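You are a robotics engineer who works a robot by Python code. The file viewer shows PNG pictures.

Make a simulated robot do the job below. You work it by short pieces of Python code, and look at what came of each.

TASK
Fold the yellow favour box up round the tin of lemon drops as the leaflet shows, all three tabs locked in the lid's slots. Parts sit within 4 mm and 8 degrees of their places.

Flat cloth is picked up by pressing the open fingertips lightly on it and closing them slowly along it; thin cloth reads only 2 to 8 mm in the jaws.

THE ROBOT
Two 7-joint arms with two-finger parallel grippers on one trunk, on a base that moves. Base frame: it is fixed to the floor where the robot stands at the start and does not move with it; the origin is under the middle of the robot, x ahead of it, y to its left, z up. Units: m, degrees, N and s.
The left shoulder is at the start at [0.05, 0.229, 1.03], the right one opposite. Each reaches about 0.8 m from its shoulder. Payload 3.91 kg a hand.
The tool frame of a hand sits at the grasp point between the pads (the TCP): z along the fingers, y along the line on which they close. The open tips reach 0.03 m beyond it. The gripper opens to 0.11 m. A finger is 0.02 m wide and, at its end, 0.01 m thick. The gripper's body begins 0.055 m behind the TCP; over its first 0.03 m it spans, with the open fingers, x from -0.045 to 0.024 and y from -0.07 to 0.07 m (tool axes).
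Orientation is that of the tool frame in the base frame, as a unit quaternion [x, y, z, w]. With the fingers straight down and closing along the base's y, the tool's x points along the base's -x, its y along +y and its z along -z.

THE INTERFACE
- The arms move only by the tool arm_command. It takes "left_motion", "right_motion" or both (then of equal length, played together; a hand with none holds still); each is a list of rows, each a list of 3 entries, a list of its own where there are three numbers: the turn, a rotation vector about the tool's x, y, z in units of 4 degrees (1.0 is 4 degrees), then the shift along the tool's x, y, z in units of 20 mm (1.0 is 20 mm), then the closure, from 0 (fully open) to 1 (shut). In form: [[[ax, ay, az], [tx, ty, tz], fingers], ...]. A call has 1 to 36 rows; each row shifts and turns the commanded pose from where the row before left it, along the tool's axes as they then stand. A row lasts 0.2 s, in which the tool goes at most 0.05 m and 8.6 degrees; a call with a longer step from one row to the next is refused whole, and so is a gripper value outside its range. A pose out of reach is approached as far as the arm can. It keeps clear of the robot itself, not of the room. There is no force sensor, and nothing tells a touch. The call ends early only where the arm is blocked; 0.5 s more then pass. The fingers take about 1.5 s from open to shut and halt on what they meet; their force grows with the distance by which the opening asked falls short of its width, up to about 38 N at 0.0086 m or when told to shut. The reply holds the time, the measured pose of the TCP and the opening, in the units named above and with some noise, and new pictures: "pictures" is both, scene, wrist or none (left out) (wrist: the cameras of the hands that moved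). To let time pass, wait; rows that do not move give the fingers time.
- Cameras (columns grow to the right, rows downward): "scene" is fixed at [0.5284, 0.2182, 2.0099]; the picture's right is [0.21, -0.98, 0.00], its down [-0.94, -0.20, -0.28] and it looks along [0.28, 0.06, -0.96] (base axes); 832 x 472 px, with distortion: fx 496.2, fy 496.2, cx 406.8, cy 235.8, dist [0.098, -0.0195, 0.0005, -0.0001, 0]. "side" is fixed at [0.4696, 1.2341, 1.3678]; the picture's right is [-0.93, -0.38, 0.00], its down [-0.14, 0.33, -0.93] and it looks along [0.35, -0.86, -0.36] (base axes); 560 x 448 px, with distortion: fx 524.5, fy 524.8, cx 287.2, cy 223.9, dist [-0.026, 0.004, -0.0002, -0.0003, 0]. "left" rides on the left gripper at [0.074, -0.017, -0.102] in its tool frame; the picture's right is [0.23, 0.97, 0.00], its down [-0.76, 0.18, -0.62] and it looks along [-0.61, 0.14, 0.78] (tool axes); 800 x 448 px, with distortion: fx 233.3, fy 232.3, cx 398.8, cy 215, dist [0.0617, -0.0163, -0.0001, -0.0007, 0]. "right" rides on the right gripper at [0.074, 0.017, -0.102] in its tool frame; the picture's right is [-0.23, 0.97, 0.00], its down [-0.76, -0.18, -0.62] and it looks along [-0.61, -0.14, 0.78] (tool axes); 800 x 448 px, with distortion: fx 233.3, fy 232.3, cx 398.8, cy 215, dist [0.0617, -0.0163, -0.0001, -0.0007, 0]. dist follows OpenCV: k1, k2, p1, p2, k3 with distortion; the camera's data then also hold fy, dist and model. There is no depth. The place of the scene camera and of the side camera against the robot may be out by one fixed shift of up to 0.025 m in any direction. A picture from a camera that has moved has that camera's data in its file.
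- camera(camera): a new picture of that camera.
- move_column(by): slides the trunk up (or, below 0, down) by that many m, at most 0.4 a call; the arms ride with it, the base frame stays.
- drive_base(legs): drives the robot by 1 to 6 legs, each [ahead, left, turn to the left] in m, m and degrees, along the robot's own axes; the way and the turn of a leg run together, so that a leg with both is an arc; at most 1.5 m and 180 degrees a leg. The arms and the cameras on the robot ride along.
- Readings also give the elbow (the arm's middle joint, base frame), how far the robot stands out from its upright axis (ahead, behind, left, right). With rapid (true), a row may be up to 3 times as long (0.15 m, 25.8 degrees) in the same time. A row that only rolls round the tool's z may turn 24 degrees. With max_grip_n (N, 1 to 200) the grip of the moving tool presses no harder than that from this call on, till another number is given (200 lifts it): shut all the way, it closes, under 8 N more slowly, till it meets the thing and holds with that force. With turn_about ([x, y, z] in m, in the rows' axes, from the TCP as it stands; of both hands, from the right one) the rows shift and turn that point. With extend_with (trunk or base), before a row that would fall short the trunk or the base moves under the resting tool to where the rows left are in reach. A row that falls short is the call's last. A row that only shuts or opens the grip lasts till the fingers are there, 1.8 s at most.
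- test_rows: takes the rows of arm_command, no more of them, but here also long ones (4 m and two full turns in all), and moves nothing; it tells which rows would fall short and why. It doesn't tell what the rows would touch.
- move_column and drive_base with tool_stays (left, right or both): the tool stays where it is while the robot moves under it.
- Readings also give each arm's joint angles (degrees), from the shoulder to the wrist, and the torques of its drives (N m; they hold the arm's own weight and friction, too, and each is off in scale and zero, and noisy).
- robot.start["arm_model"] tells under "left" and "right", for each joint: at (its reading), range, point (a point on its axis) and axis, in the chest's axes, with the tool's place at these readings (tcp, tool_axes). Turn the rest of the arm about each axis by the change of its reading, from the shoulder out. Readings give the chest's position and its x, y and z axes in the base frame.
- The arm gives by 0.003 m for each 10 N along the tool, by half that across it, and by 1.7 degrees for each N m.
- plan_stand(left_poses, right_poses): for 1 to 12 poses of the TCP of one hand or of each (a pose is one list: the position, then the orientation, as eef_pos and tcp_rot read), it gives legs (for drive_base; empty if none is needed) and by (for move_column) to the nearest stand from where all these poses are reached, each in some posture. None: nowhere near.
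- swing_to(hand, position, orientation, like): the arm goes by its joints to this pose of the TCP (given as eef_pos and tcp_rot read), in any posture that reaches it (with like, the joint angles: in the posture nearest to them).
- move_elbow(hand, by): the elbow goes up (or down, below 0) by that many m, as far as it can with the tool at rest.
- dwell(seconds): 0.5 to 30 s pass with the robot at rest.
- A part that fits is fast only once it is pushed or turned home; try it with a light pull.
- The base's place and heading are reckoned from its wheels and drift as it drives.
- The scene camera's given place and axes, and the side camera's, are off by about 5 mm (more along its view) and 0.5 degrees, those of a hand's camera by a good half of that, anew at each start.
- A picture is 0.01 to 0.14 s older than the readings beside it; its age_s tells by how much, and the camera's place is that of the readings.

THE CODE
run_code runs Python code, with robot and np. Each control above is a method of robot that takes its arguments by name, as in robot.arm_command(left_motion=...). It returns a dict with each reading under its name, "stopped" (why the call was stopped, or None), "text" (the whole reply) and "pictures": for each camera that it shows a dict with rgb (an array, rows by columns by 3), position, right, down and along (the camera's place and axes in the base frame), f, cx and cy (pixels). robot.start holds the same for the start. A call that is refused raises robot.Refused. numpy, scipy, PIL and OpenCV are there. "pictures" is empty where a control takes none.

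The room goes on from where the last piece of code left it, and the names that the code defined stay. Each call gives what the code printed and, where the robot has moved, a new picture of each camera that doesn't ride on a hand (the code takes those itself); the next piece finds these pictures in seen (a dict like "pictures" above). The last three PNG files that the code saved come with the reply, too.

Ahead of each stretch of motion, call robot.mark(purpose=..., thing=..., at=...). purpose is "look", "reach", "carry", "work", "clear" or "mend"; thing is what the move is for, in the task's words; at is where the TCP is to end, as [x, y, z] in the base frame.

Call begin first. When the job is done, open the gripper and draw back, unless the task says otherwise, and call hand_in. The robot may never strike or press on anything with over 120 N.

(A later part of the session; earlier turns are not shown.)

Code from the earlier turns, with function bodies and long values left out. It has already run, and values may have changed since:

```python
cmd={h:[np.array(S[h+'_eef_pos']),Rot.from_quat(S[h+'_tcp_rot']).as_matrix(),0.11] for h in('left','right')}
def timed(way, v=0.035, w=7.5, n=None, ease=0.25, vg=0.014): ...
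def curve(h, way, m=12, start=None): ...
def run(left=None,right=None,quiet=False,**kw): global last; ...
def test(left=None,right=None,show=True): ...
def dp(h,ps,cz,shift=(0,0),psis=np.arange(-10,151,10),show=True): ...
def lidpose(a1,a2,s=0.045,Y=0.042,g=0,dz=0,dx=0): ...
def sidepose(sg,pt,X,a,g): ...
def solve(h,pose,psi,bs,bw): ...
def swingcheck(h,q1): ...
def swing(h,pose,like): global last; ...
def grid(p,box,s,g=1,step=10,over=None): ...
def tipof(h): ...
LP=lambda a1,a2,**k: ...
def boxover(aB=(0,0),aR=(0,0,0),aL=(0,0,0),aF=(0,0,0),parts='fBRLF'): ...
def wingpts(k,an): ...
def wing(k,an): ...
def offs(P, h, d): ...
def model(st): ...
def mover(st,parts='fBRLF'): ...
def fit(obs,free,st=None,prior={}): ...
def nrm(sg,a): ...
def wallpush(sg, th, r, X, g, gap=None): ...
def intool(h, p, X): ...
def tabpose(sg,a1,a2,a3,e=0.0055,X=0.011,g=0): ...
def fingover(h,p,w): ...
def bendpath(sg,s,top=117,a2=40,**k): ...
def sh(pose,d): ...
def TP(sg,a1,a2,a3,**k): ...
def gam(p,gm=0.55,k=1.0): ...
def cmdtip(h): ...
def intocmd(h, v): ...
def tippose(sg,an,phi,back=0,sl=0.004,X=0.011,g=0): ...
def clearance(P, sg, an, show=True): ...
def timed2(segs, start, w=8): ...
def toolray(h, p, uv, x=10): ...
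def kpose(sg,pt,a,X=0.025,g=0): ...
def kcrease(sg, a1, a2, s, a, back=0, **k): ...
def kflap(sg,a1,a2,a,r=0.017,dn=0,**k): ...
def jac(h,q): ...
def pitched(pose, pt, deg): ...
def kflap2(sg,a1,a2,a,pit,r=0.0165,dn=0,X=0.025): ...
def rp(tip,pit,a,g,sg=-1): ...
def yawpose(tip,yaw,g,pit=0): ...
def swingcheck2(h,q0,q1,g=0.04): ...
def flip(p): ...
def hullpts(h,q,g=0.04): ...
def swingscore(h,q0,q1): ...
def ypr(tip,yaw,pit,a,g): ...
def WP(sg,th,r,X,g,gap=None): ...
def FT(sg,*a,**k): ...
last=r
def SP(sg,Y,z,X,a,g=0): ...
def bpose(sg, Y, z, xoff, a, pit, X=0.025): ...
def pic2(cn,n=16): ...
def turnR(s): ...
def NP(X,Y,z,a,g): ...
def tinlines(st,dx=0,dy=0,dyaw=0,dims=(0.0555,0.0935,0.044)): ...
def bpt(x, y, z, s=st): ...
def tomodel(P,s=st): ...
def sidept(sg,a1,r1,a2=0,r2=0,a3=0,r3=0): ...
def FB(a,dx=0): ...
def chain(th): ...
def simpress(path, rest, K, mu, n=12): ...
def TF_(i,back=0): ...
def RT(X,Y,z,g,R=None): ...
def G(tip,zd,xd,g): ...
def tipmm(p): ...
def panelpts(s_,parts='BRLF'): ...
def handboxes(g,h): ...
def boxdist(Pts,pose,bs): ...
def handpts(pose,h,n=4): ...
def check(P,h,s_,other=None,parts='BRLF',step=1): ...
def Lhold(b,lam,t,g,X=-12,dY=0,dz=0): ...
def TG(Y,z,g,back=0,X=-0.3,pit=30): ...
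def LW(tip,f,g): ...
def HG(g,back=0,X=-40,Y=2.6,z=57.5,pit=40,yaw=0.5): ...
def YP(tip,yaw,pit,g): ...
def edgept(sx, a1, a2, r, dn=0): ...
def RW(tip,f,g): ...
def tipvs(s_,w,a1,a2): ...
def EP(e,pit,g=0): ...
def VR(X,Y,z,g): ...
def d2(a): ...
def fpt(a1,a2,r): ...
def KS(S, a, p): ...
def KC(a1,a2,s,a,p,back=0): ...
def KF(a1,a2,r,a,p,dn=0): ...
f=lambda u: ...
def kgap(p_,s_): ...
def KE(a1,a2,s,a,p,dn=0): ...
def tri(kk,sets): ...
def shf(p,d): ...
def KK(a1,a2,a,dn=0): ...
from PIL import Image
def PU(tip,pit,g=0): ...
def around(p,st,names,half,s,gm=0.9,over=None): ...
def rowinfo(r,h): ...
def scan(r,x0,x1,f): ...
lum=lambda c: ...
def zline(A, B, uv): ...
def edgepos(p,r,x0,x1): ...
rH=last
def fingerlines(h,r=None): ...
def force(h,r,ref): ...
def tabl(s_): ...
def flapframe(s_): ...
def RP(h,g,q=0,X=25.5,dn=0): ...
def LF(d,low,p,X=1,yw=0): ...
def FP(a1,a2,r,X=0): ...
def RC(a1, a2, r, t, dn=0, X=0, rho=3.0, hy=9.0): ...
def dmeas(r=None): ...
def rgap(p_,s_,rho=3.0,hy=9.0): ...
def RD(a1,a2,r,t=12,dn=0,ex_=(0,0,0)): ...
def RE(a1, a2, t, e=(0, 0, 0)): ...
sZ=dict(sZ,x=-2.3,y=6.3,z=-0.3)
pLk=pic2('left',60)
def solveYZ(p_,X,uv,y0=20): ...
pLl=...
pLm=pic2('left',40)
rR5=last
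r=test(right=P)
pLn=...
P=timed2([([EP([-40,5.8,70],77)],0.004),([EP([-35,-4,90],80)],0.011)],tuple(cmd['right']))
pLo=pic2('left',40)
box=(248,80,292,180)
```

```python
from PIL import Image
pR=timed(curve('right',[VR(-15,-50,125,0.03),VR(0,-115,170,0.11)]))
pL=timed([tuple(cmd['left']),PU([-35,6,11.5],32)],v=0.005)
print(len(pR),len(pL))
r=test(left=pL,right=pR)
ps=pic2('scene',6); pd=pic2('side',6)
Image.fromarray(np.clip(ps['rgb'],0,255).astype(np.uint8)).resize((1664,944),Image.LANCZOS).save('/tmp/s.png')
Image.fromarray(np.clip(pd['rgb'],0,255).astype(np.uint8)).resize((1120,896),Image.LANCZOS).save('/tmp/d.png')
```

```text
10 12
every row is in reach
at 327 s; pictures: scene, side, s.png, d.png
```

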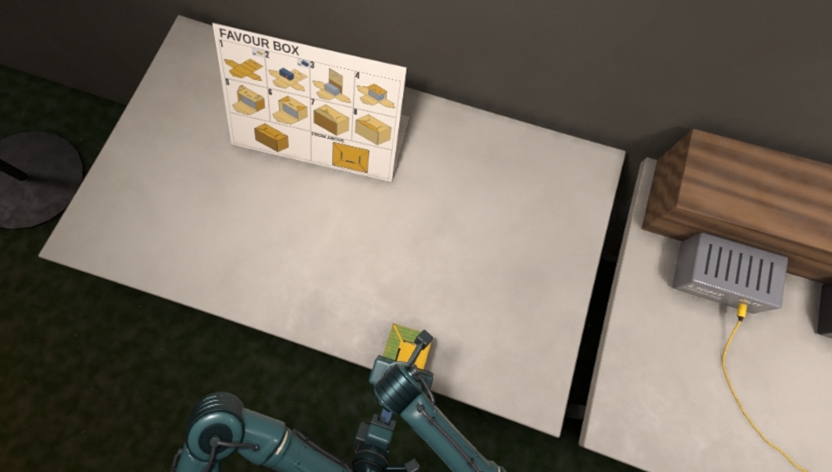

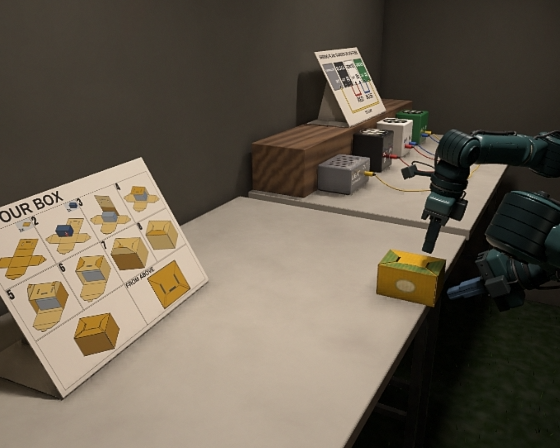

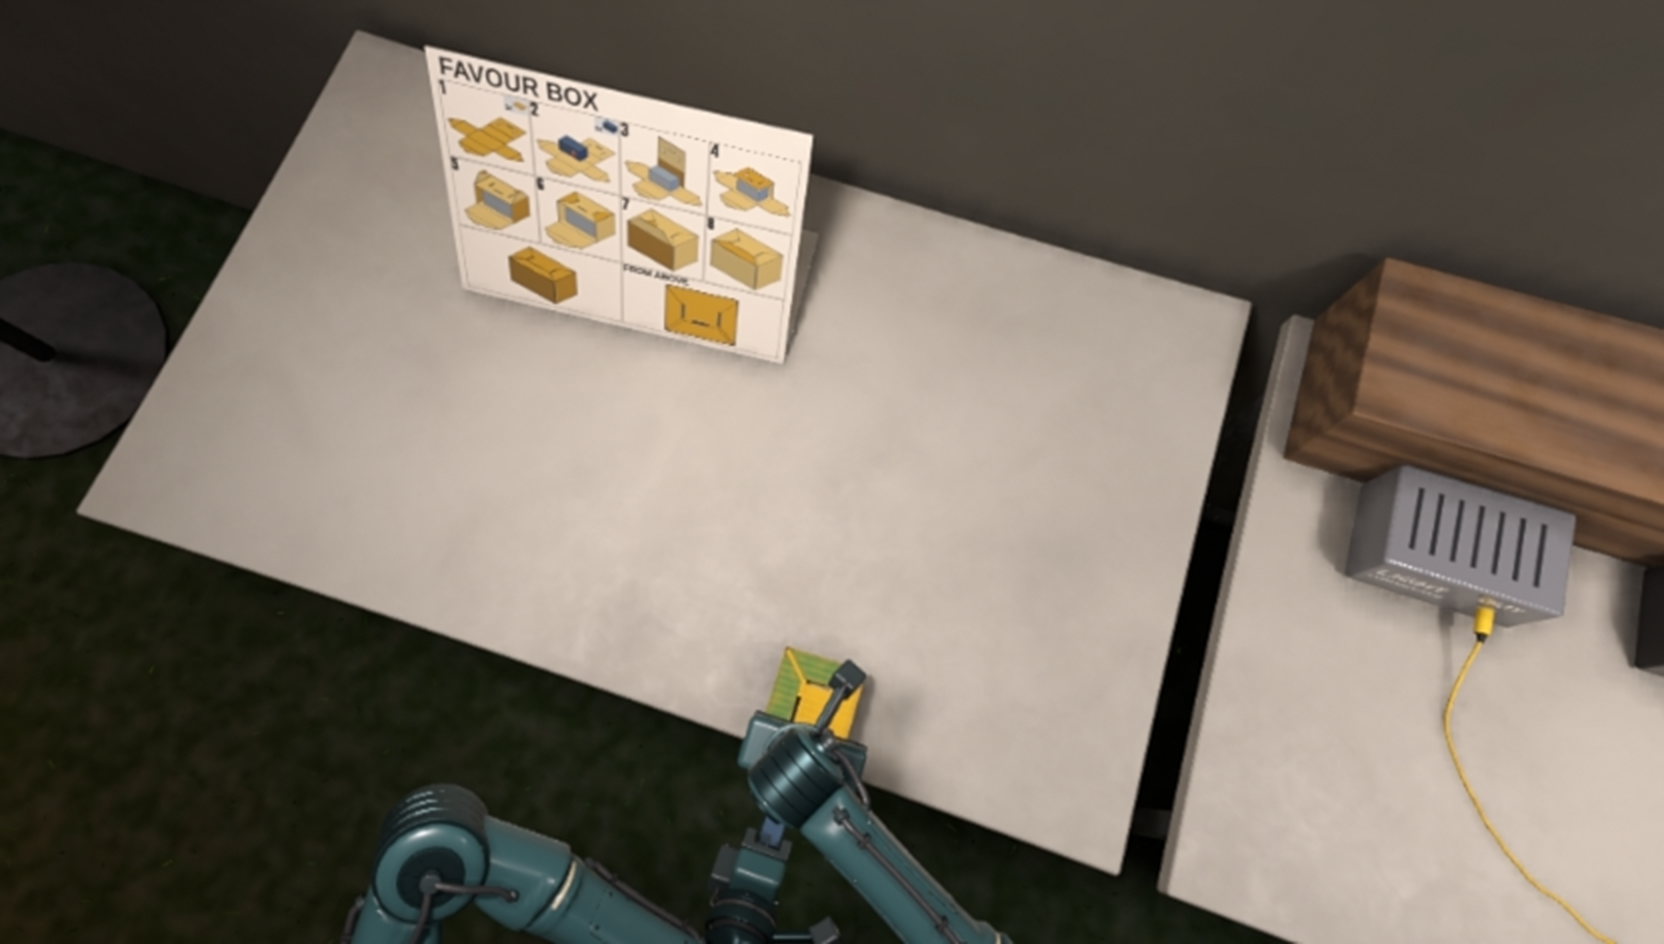

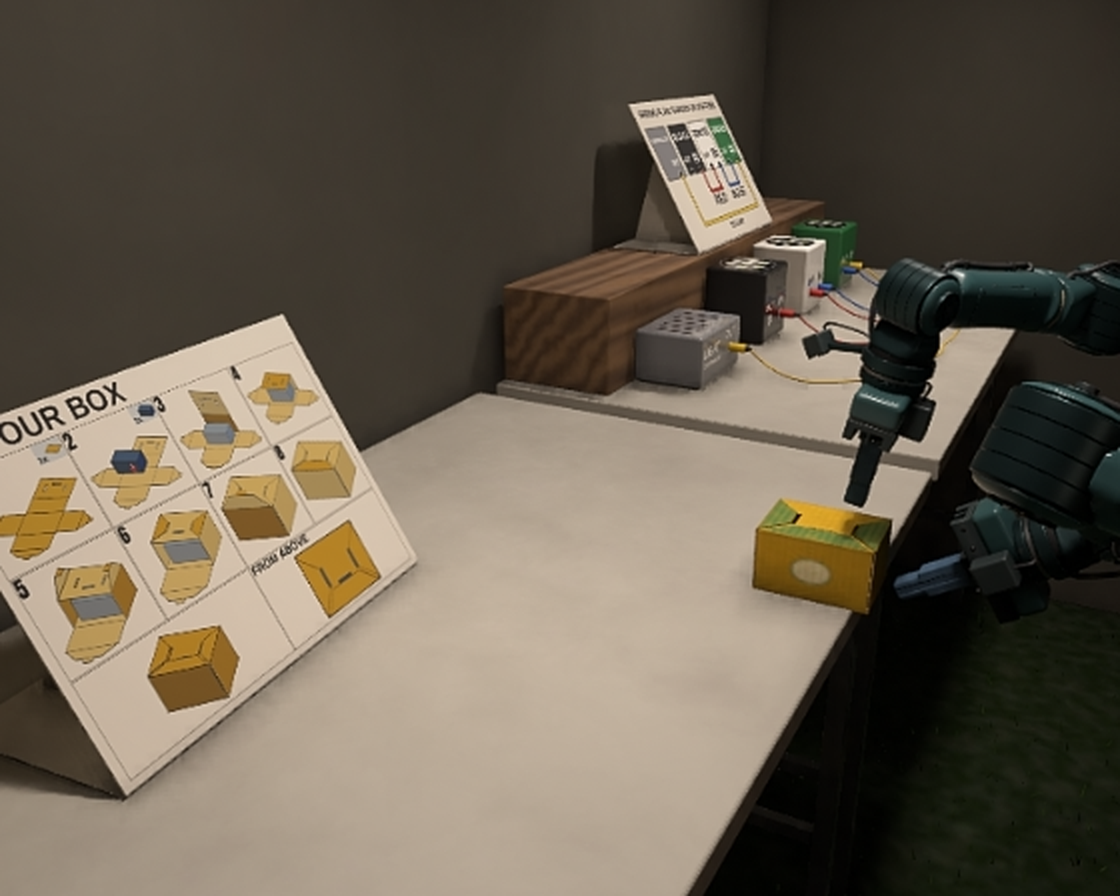

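```python
robot.mark(purpose="clear",thing="yellow favour box",at=[float(x) for x in pR[-1][0]])
run(right=pR,pictures='none')
pr=pic2('right',8); pl=pic2('left',8)
Image.fromarray(np.clip(pr['rgb'],0,255).astype(np.uint8)).resize((1600,896),Image.LANCZOS).save('/tmp/r.png')
Image.fromarray(np.clip(pl['rgb'],0,255).astype(np.uint8)).resize((1600,896),Image.LANCZOS).save('/tmp/l.png')
ps=pic2('scene',12)
Image.fromarray(np.clip(ps['rgb'][300:410,350:470],0,255).astype(np.uint8)).resize((960,880),Image.LANCZOS).save('/tmp/s.png')
```

```text
t 329.2 rows 10 chest [0.0531, 0.3321, 1.0284]
right p [0.5891 0.1219 1.0516] dev mm [-1.6  0.5  1.6] deg [-0.2  0.   0. ] grip 0.1096 
   q [111.2, 20.1, -86.5, 57.3, 101.3, -109.7, -140.8] tq [15.77, -0.64, 4.54, 0.24, 0.0, -0.14, 0.0] elb [0.3448, -0.0165, 1.1367]
at 329 s; pictures: scene, side, r.png, l.png, s.png
```

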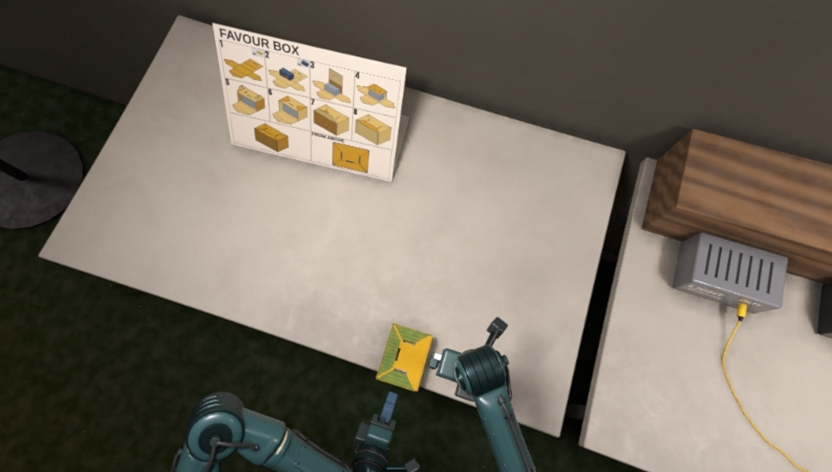

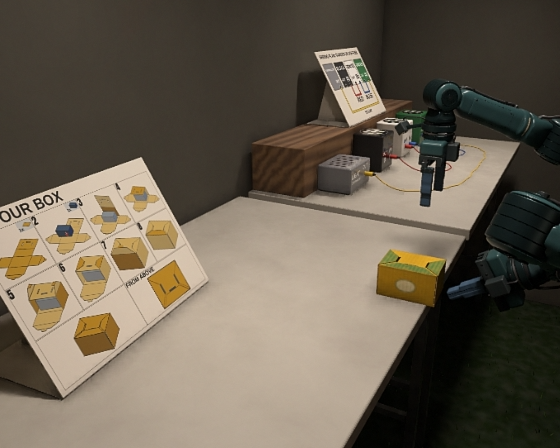

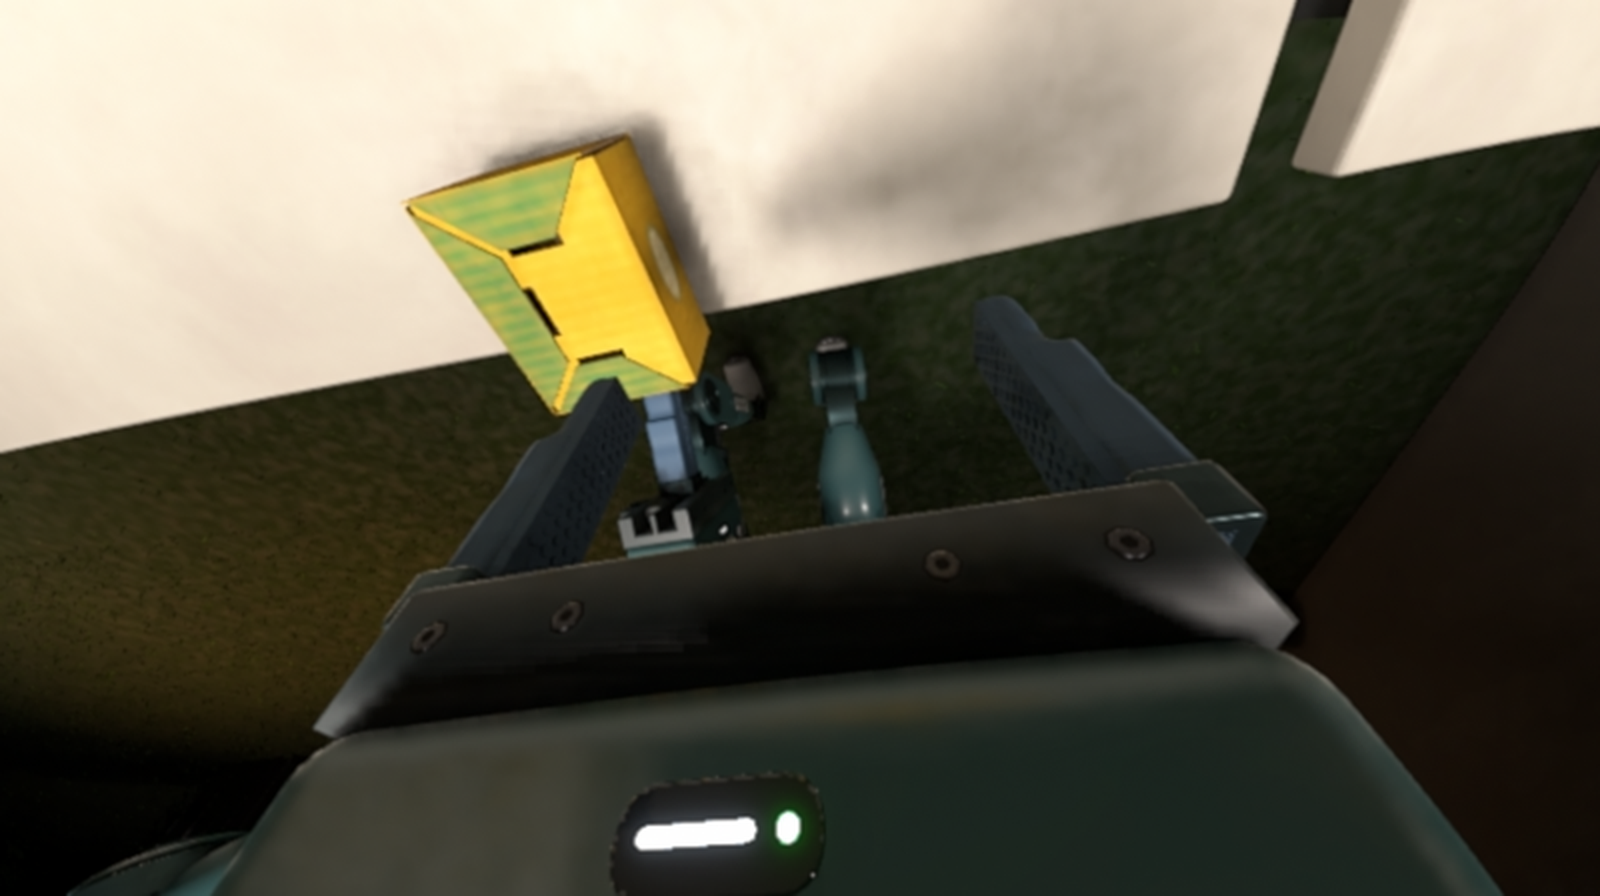

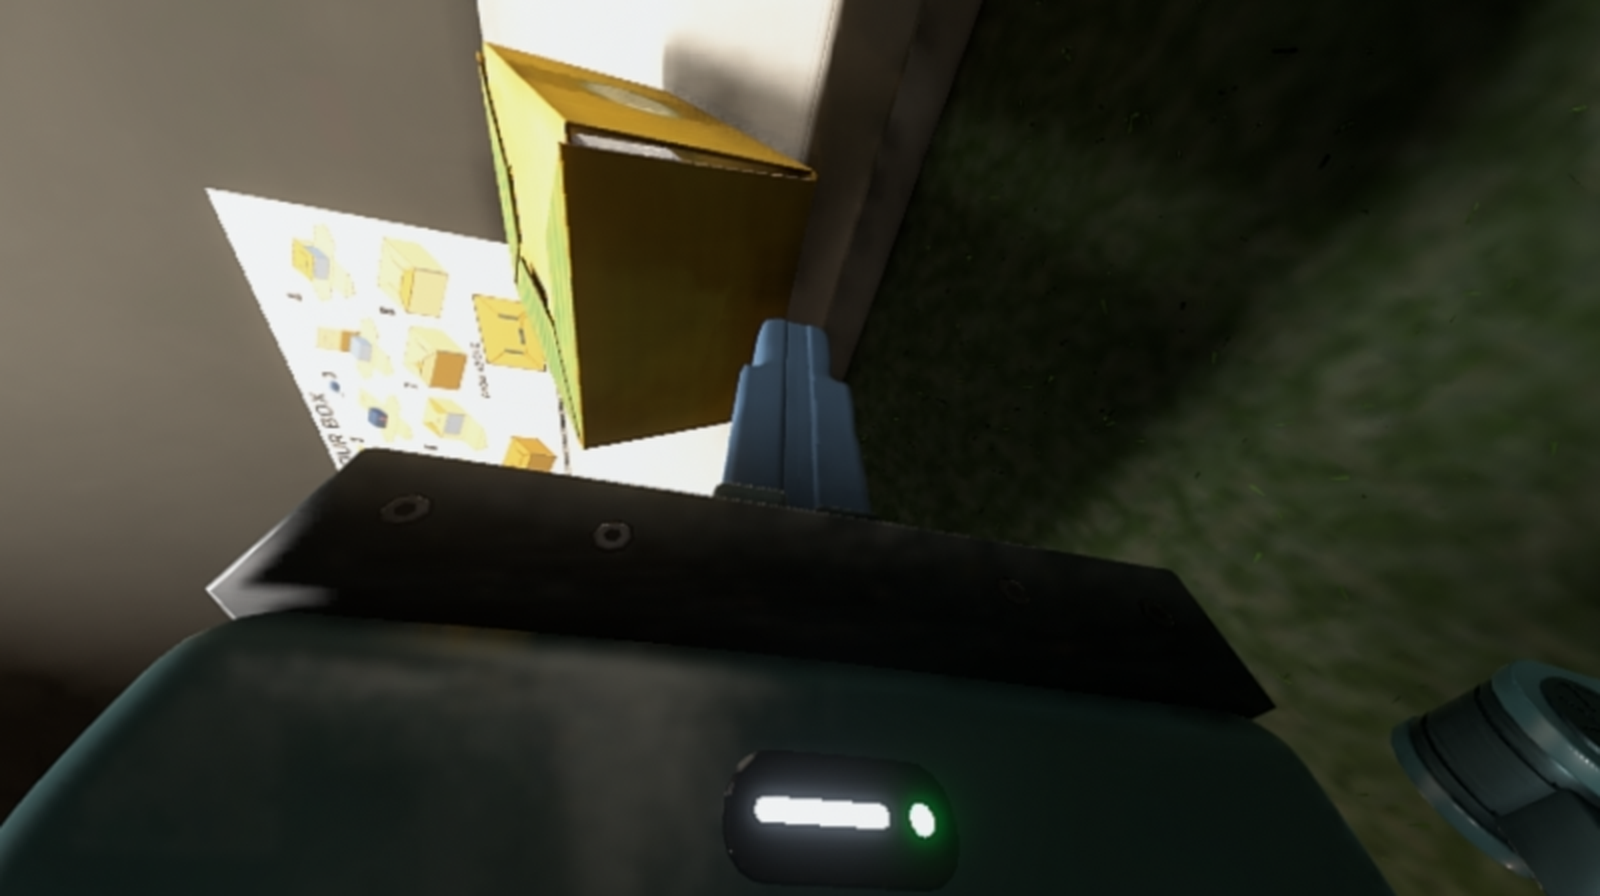

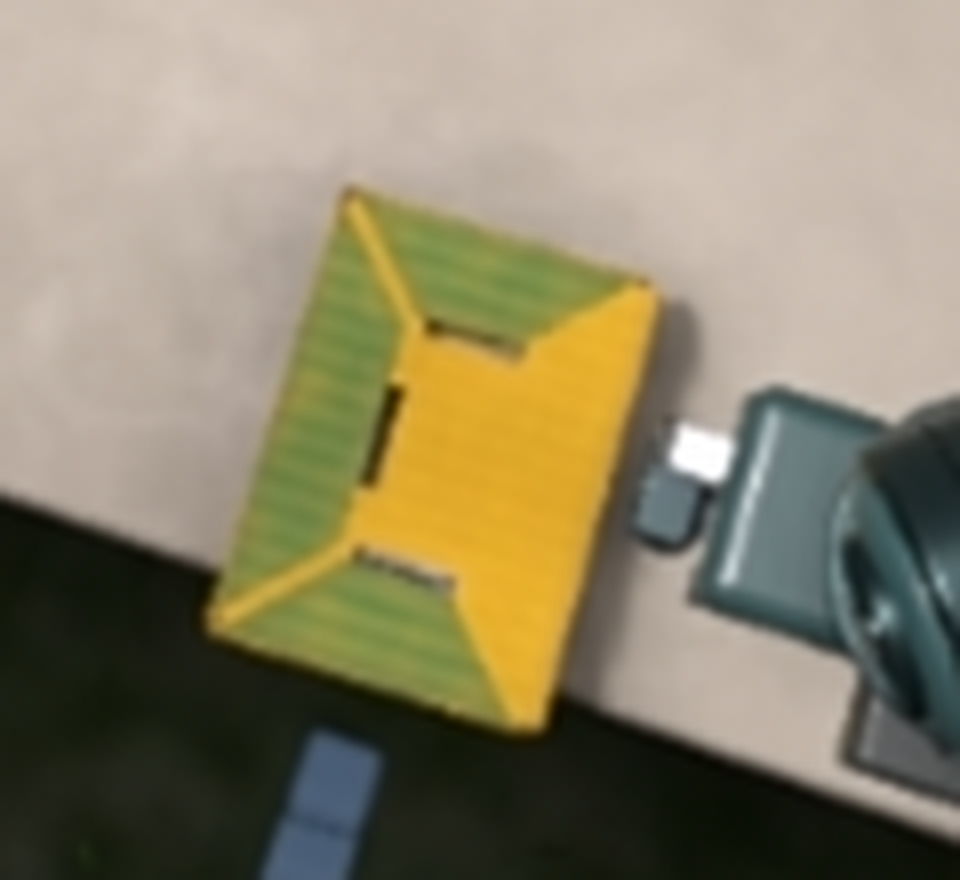

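```python
ref=last
pL=timed([tuple(cmd['left']),PU([-33,6,11.5],32)],v=0.005)
r=test(left=pL)
if 'every row is in reach' in r['text']:
    robot.mark(purpose="carry",thing="yellow favour box",at=[float(x) for x in pL[-1][0]])
    run(left=pL,pictures='none')
    print(force('left',last,ref))
pr=pic2('right',8); pl=pic2('left',8)
Image.fromarray(np.clip(pr['rgb'][0:260,150:450],0,255).astype(np.uint8)).resize((1200,1040),Image.LANCZOS).save('/tmp/r.png')
Image.fromarray(np.clip(pl['rgb'],0,255).astype(np.uint8)).resize((1600,896),Image.LANCZOS).save('/tmp/l.png')
ps=pic2('scene',12)
Image.fromarray(np.clip(ps['rgb'][290:400,350:470],0,255).astype(np.uint8)).resize((960,880),Image.LANCZOS).save('/tmp/s.png')
```

```text
every row is in reach
t 331.8 rows 12 chest [0.0525, 0.3327, 1.0301]
left p [0.5476 0.2463 0.8768] dev mm [ 0.9 -1.1 -1.5] deg [-0.2 -0.  -0.1] grip 0.0001 
   q [108.6, 3.5, -117.0, 107.4, -137.0, 80.0, 28.5] tq [11.52, 2.69, 5.69, -1.99, -0.85, 0.38, 0.05] elb [0.4211, 0.5268, 1.1192]
[-2.   0.6  0.4]
at 332 s; pictures: scene, side, r.png, l.png, s.png
```

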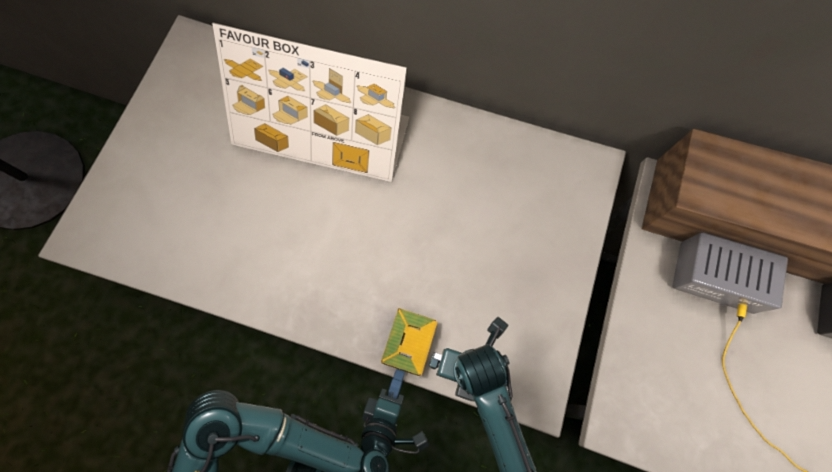

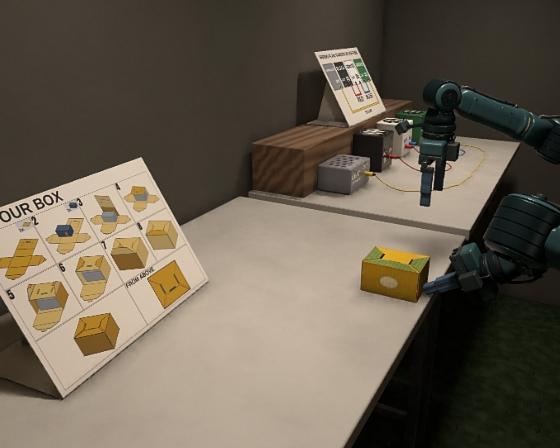

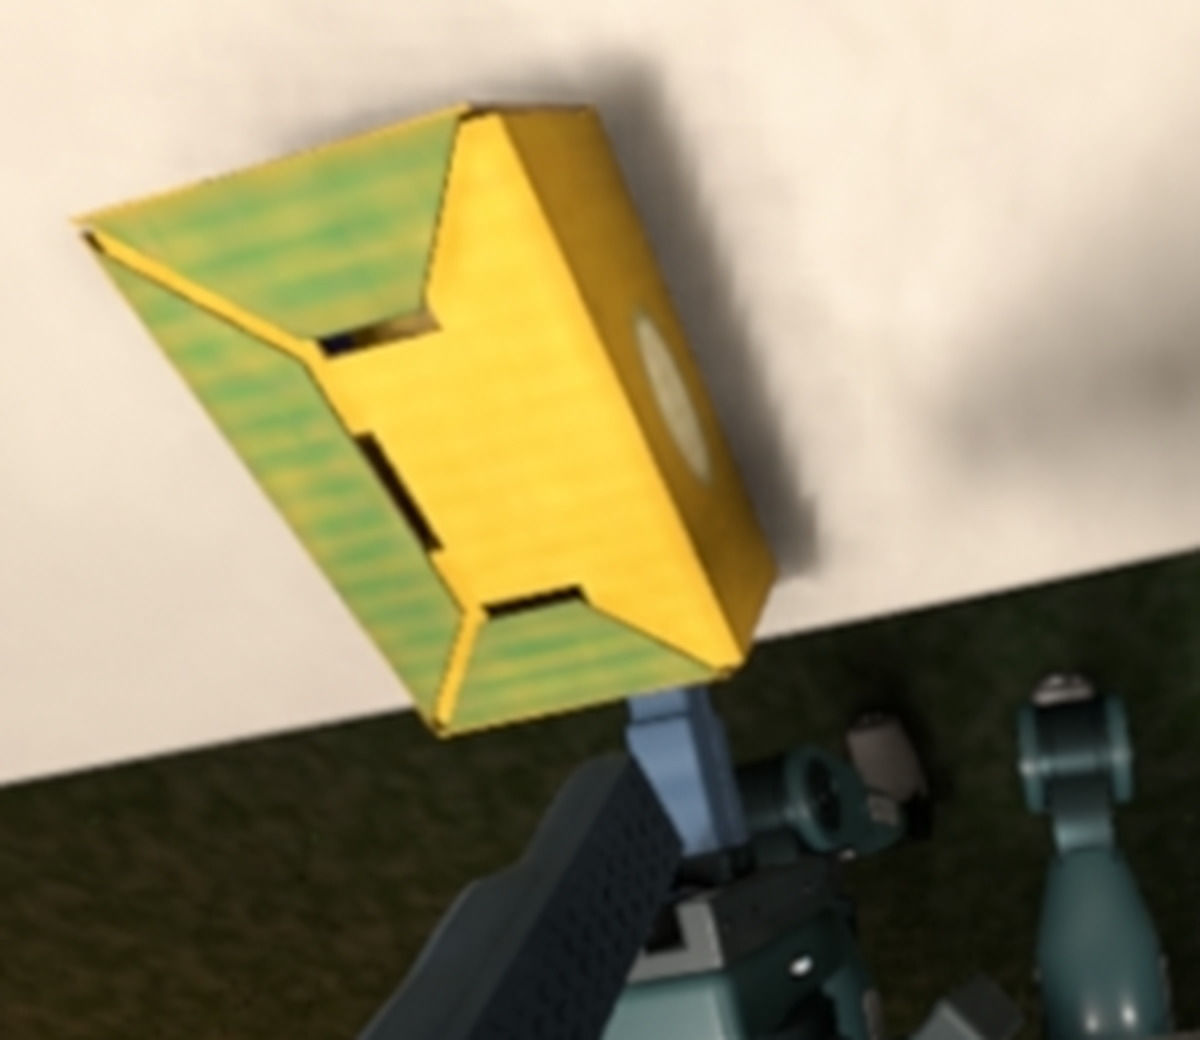

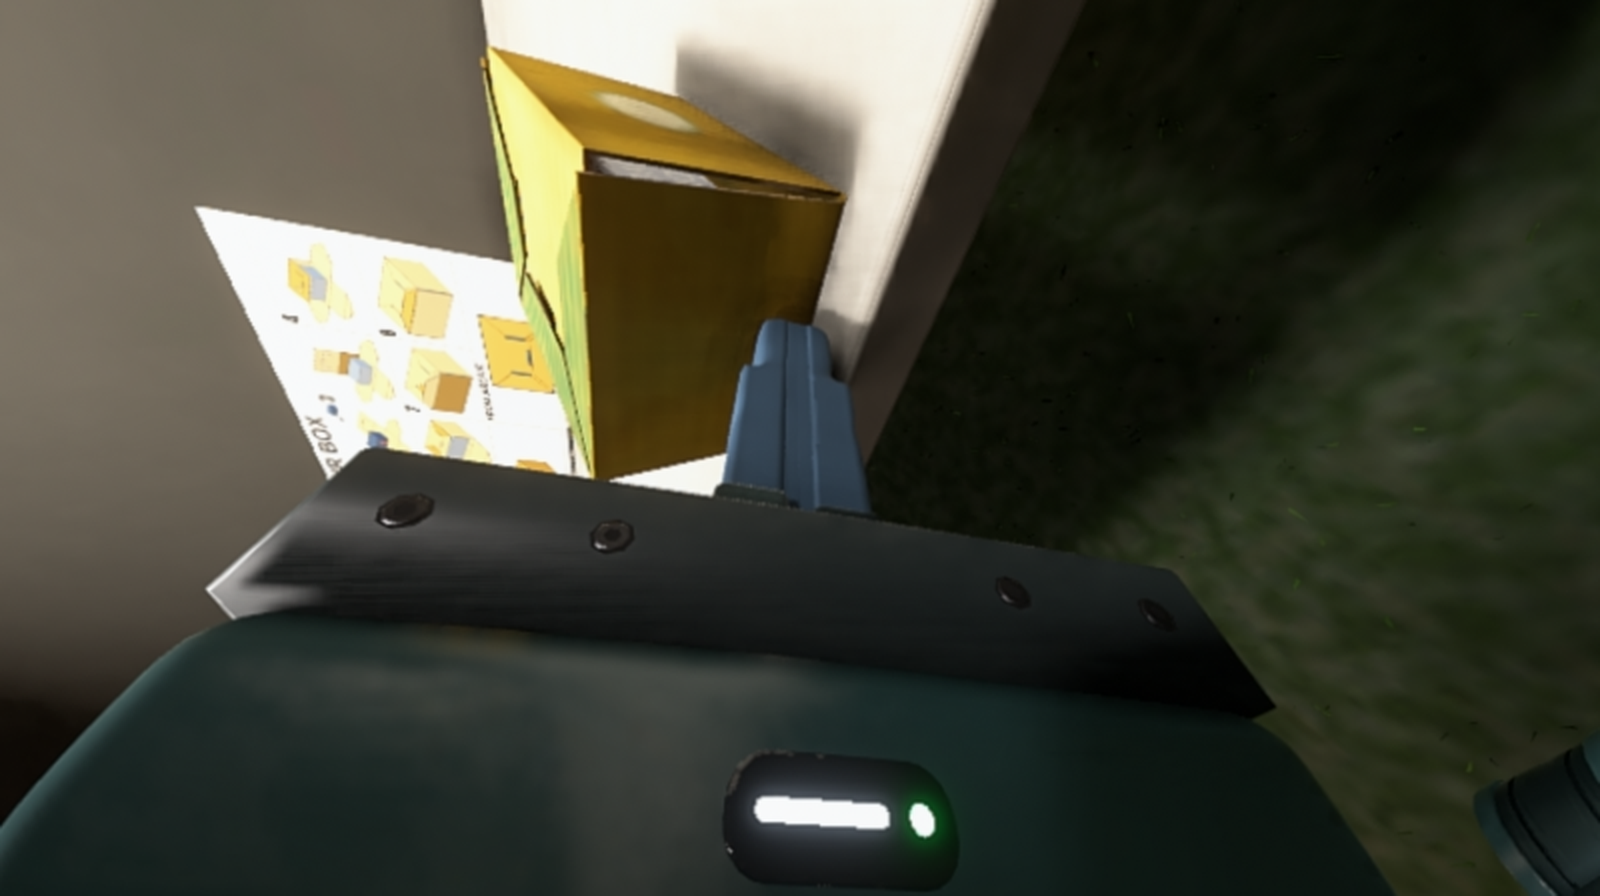

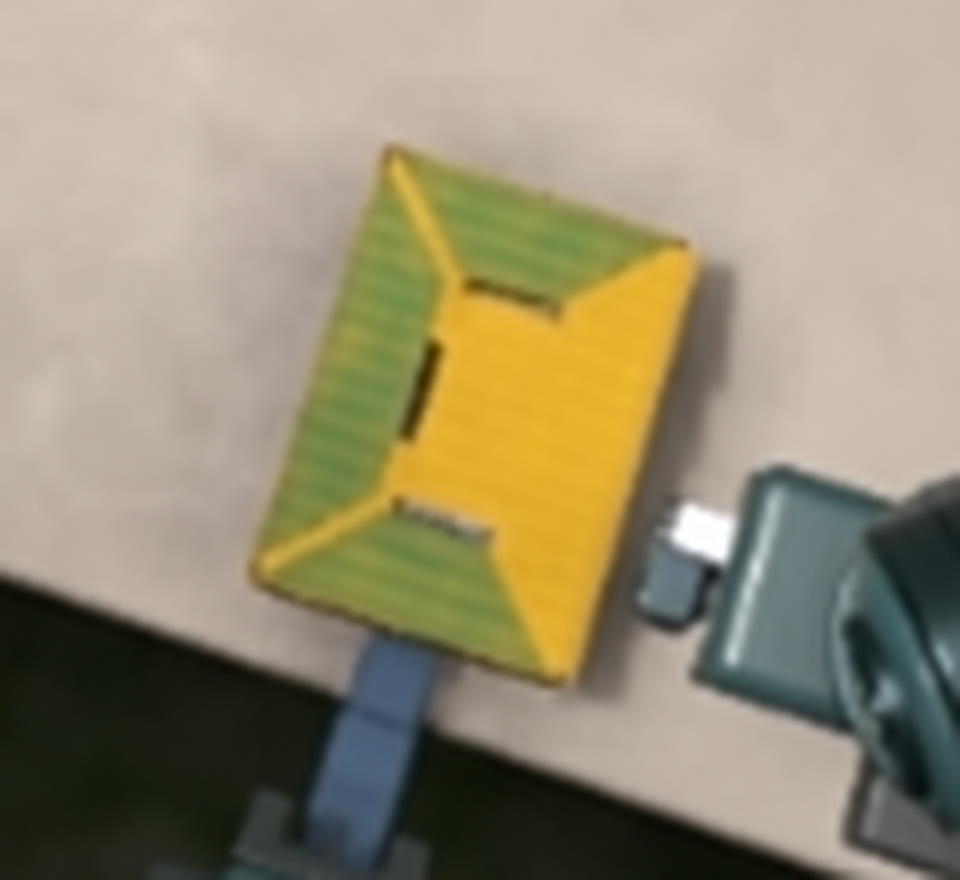

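```python
cands={'a':[PU([-58,6,24],32,0),PU([-100,25,65],35,0.045),PU([-120,60,110],40,0.11)],
'b':[PU([-58,6,24],32,0),PU([-100,15,60],32,0.045),PU([-125,30,95],32,0.11)],
'c':[PU([-58,6,24],32,0),PU([-90,30,70],34,0.045),PU([-100,80,120],36,0.11)]}
PP={}
for k,w in cands.items():
    PP[k]=timed(curve('left',w)); print(k,len(PP[k]),[round(p[2],3) for p in PP[k]]); test(left=PP[k])
```

```text
a 11 [np.float64(0.0), np.float64(0.001), np.float64(0.014), np.float64(0.028), np.float64(0.042), np.float64(0.056), np.float64(0.07), np.float64(0.084), np.float64(0.098), np.float64(0.107), np.float64(0.11)]
every row is in reach
b 11 [np.float64(0.0), np.float64(0.001), np.float64(0.014), np.float64(0.028), np.float64(0.042), np.float64(0.056), np.float64(0.07), np.float64(0.084), np.float64(0.098), np.float64(0.107), np.float64(0.11)]
every row is in reach
c 11 [np.float64(0.0), np.float64(0.001), np.float64(0.014), np.float64(0.028), np.float64(0.042), np.float64(0.056), np.float64(0.07), np.float64(0.084), np.float64(0.098), np.float64(0.107), np.float64(0.11)]
every row is in reach
at 332 s; pictures: scene, side
```

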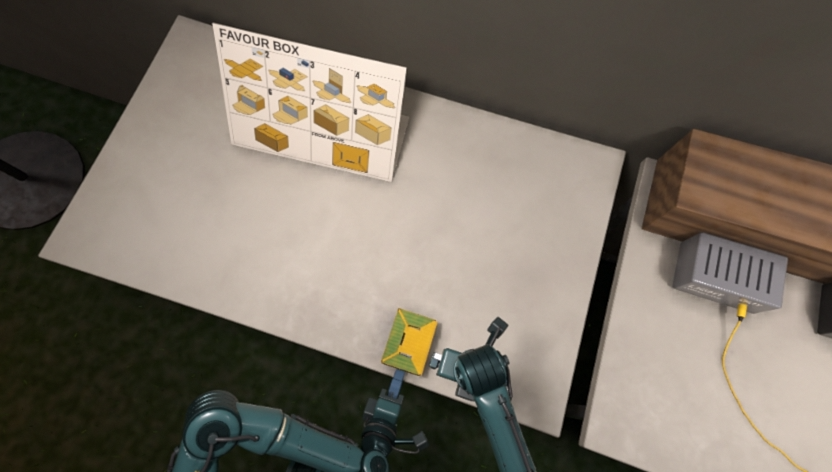

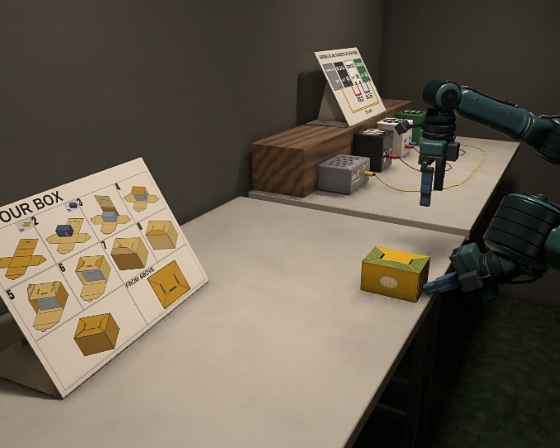

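```python
P=PP['a']
robot.mark(purpose="clear",thing="yellow favour box",at=[float(x) for x in P[-1][0]])
run(left=P,pictures='none')
pr=pic2('right',16); pl=pic2('left',16)
Image.fromarray(np.clip(pr['rgb'][0:260,150:450],0,255).astype(np.uint8)).resize((1200,1040),Image.LANCZOS).save('/tmp/r.png')
Image.fromarray(np.clip(pl['rgb'],0,255).astype(np.uint8)).resize((1600,896),Image.LANCZOS).save('/tmp/l.png')
pd=pic2('side',16)
Image.fromarray(np.clip(pd['rgb'][225:320,340:450],0,255).astype(np.uint8)).resize((1100,950),Image.LANCZOS).save('/tmp/d.png')
```

```text
t 334.5 rows 11 chest [0.0525, 0.3327, 1.0296]
left p [0.4669 0.3098 0.978 ] dev mm [-1.1 -0.1 -2. ] deg [ 0.1  0.1 -0.1] grip 0.1098 
   q [122.0, 17.8, -101.6, 126.1, -113.7, 87.1, 21.0] tq [9.63, 1.65, 5.58, -2.76, -0.62, 0.34, -0.01] elb [0.3905, 0.6058, 1.1844]
at 334 s; pictures: scene, side, r.png, l.png, d.png
```

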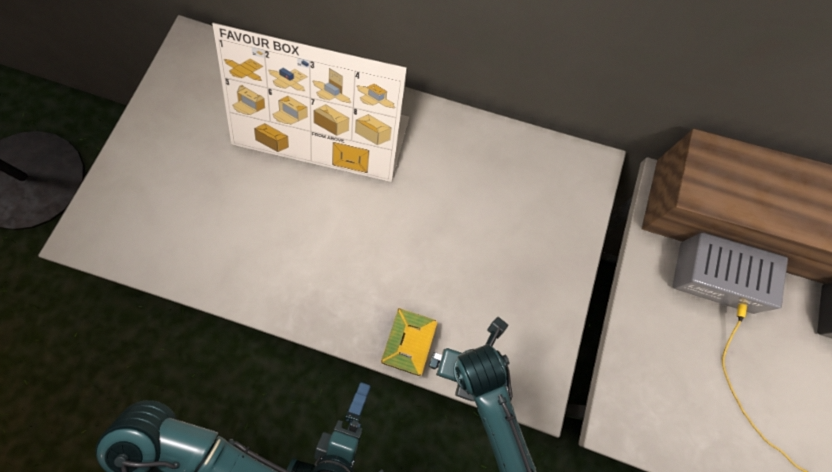

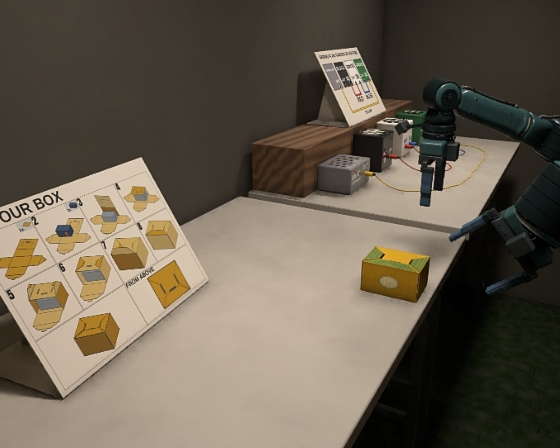

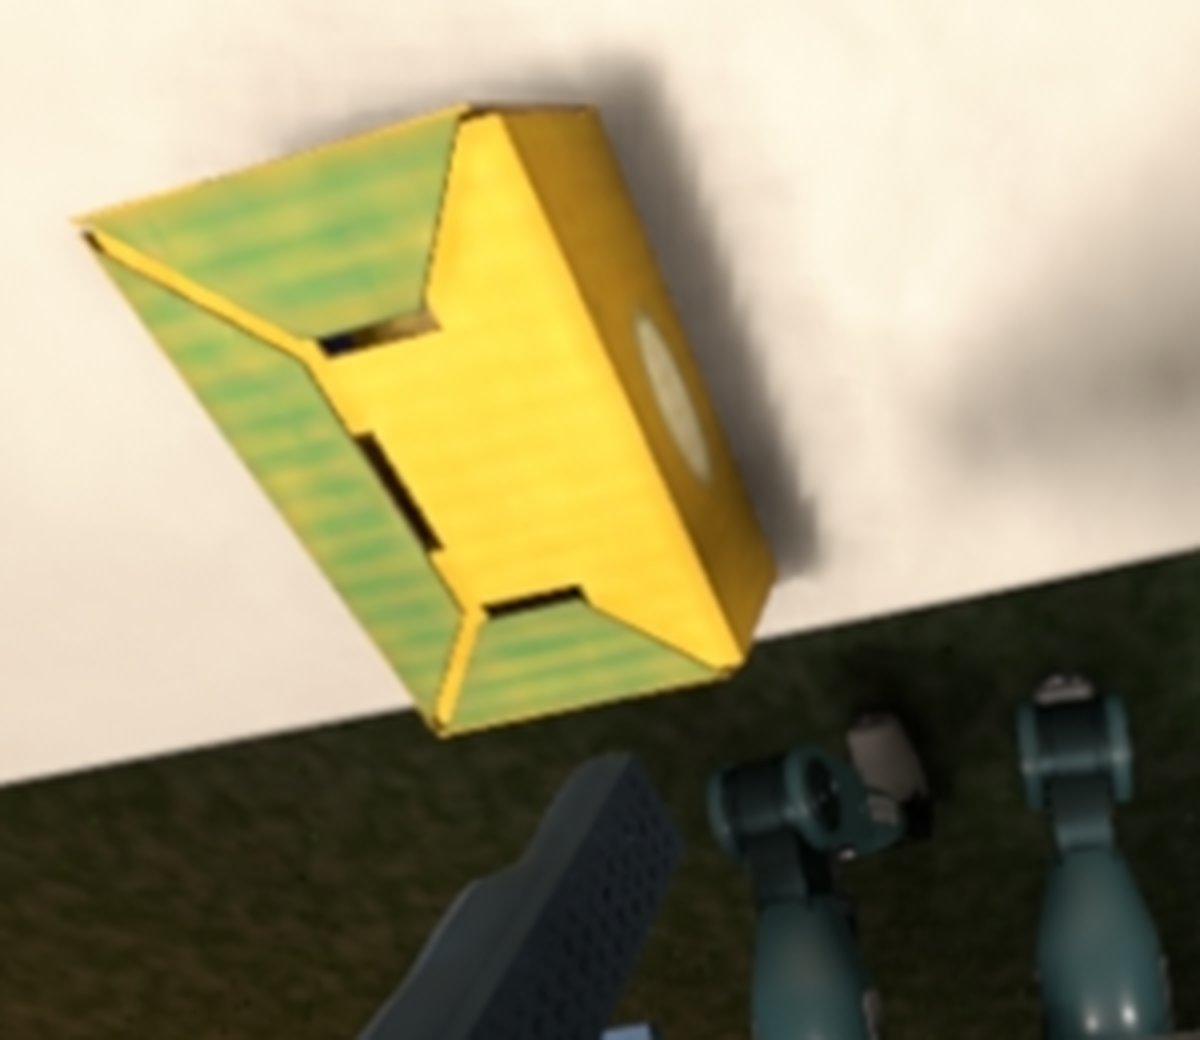

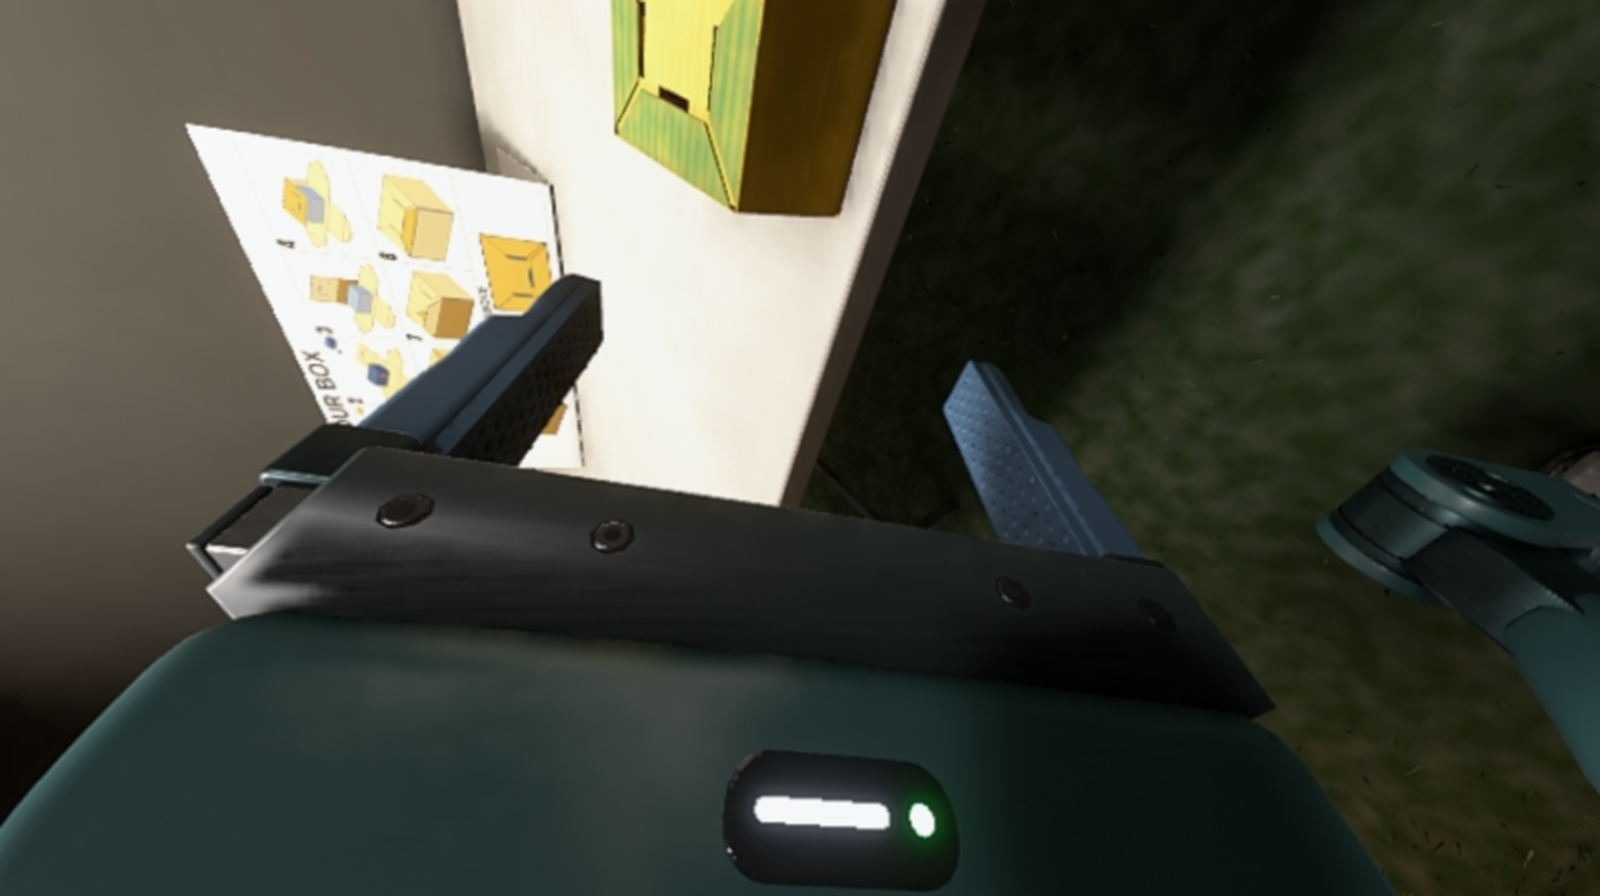

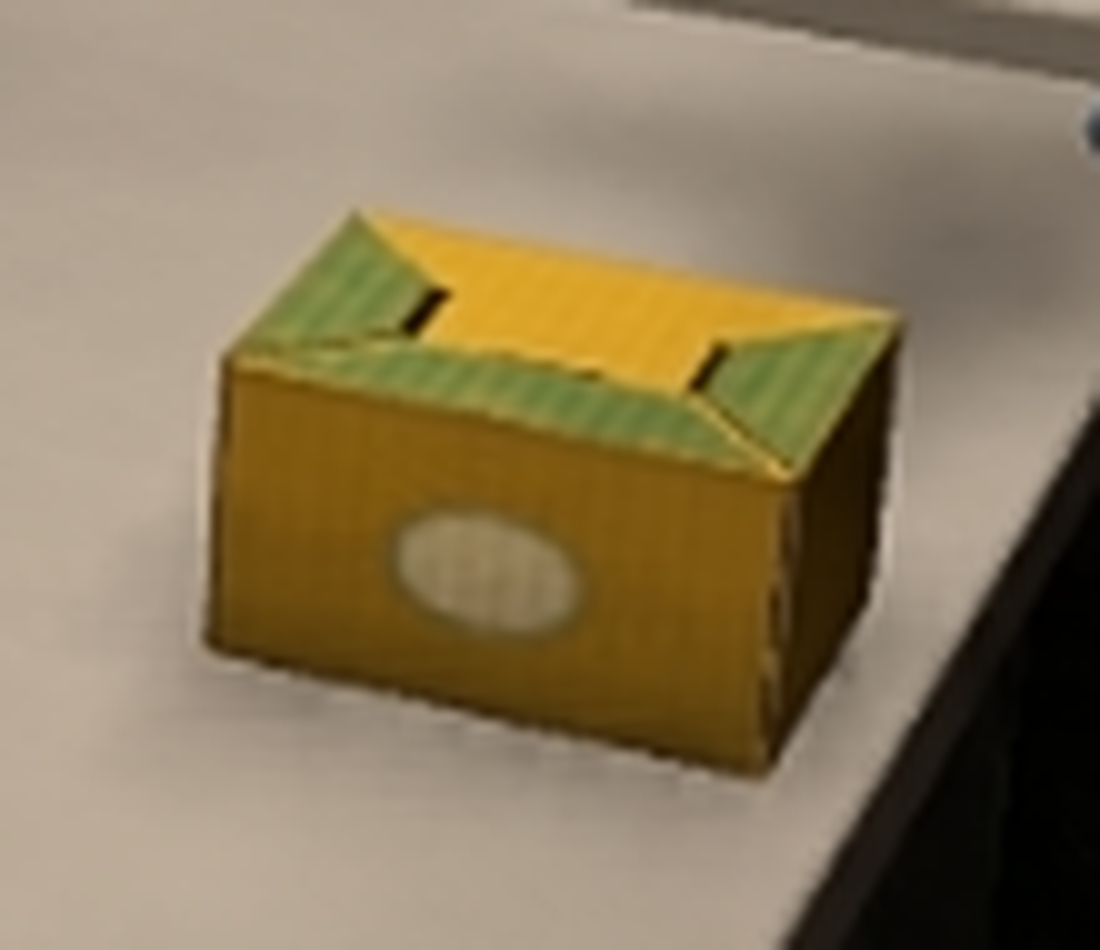

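```python
a=pr['rgb'][0:200,160:360].copy(); a2=pd['rgb'][240:310,355:435].copy()
robot.dwell(seconds=3)
pr2=pic2('right',16); pd2=pic2('side',16)
b=pr2['rgb'][0:200,160:360]; b2=pd2['rgb'][240:310,355:435]
print(np.abs(a-b).mean(),np.abs(a-b).max(),np.abs(a2-b2).mean(),np.abs(a2-b2).max())
Image.fromarray(np.clip(np.hstack([a,b,np.abs(a-b)*6]),0,255).astype(np.uint8)).resize((1800,600),Image.LANCZOS).save('/tmp/r.png')
```

```text
2.0182609375 21.75 0.4959672619047619 6.375
at 337 s; pictures: scene, side, r.png
```

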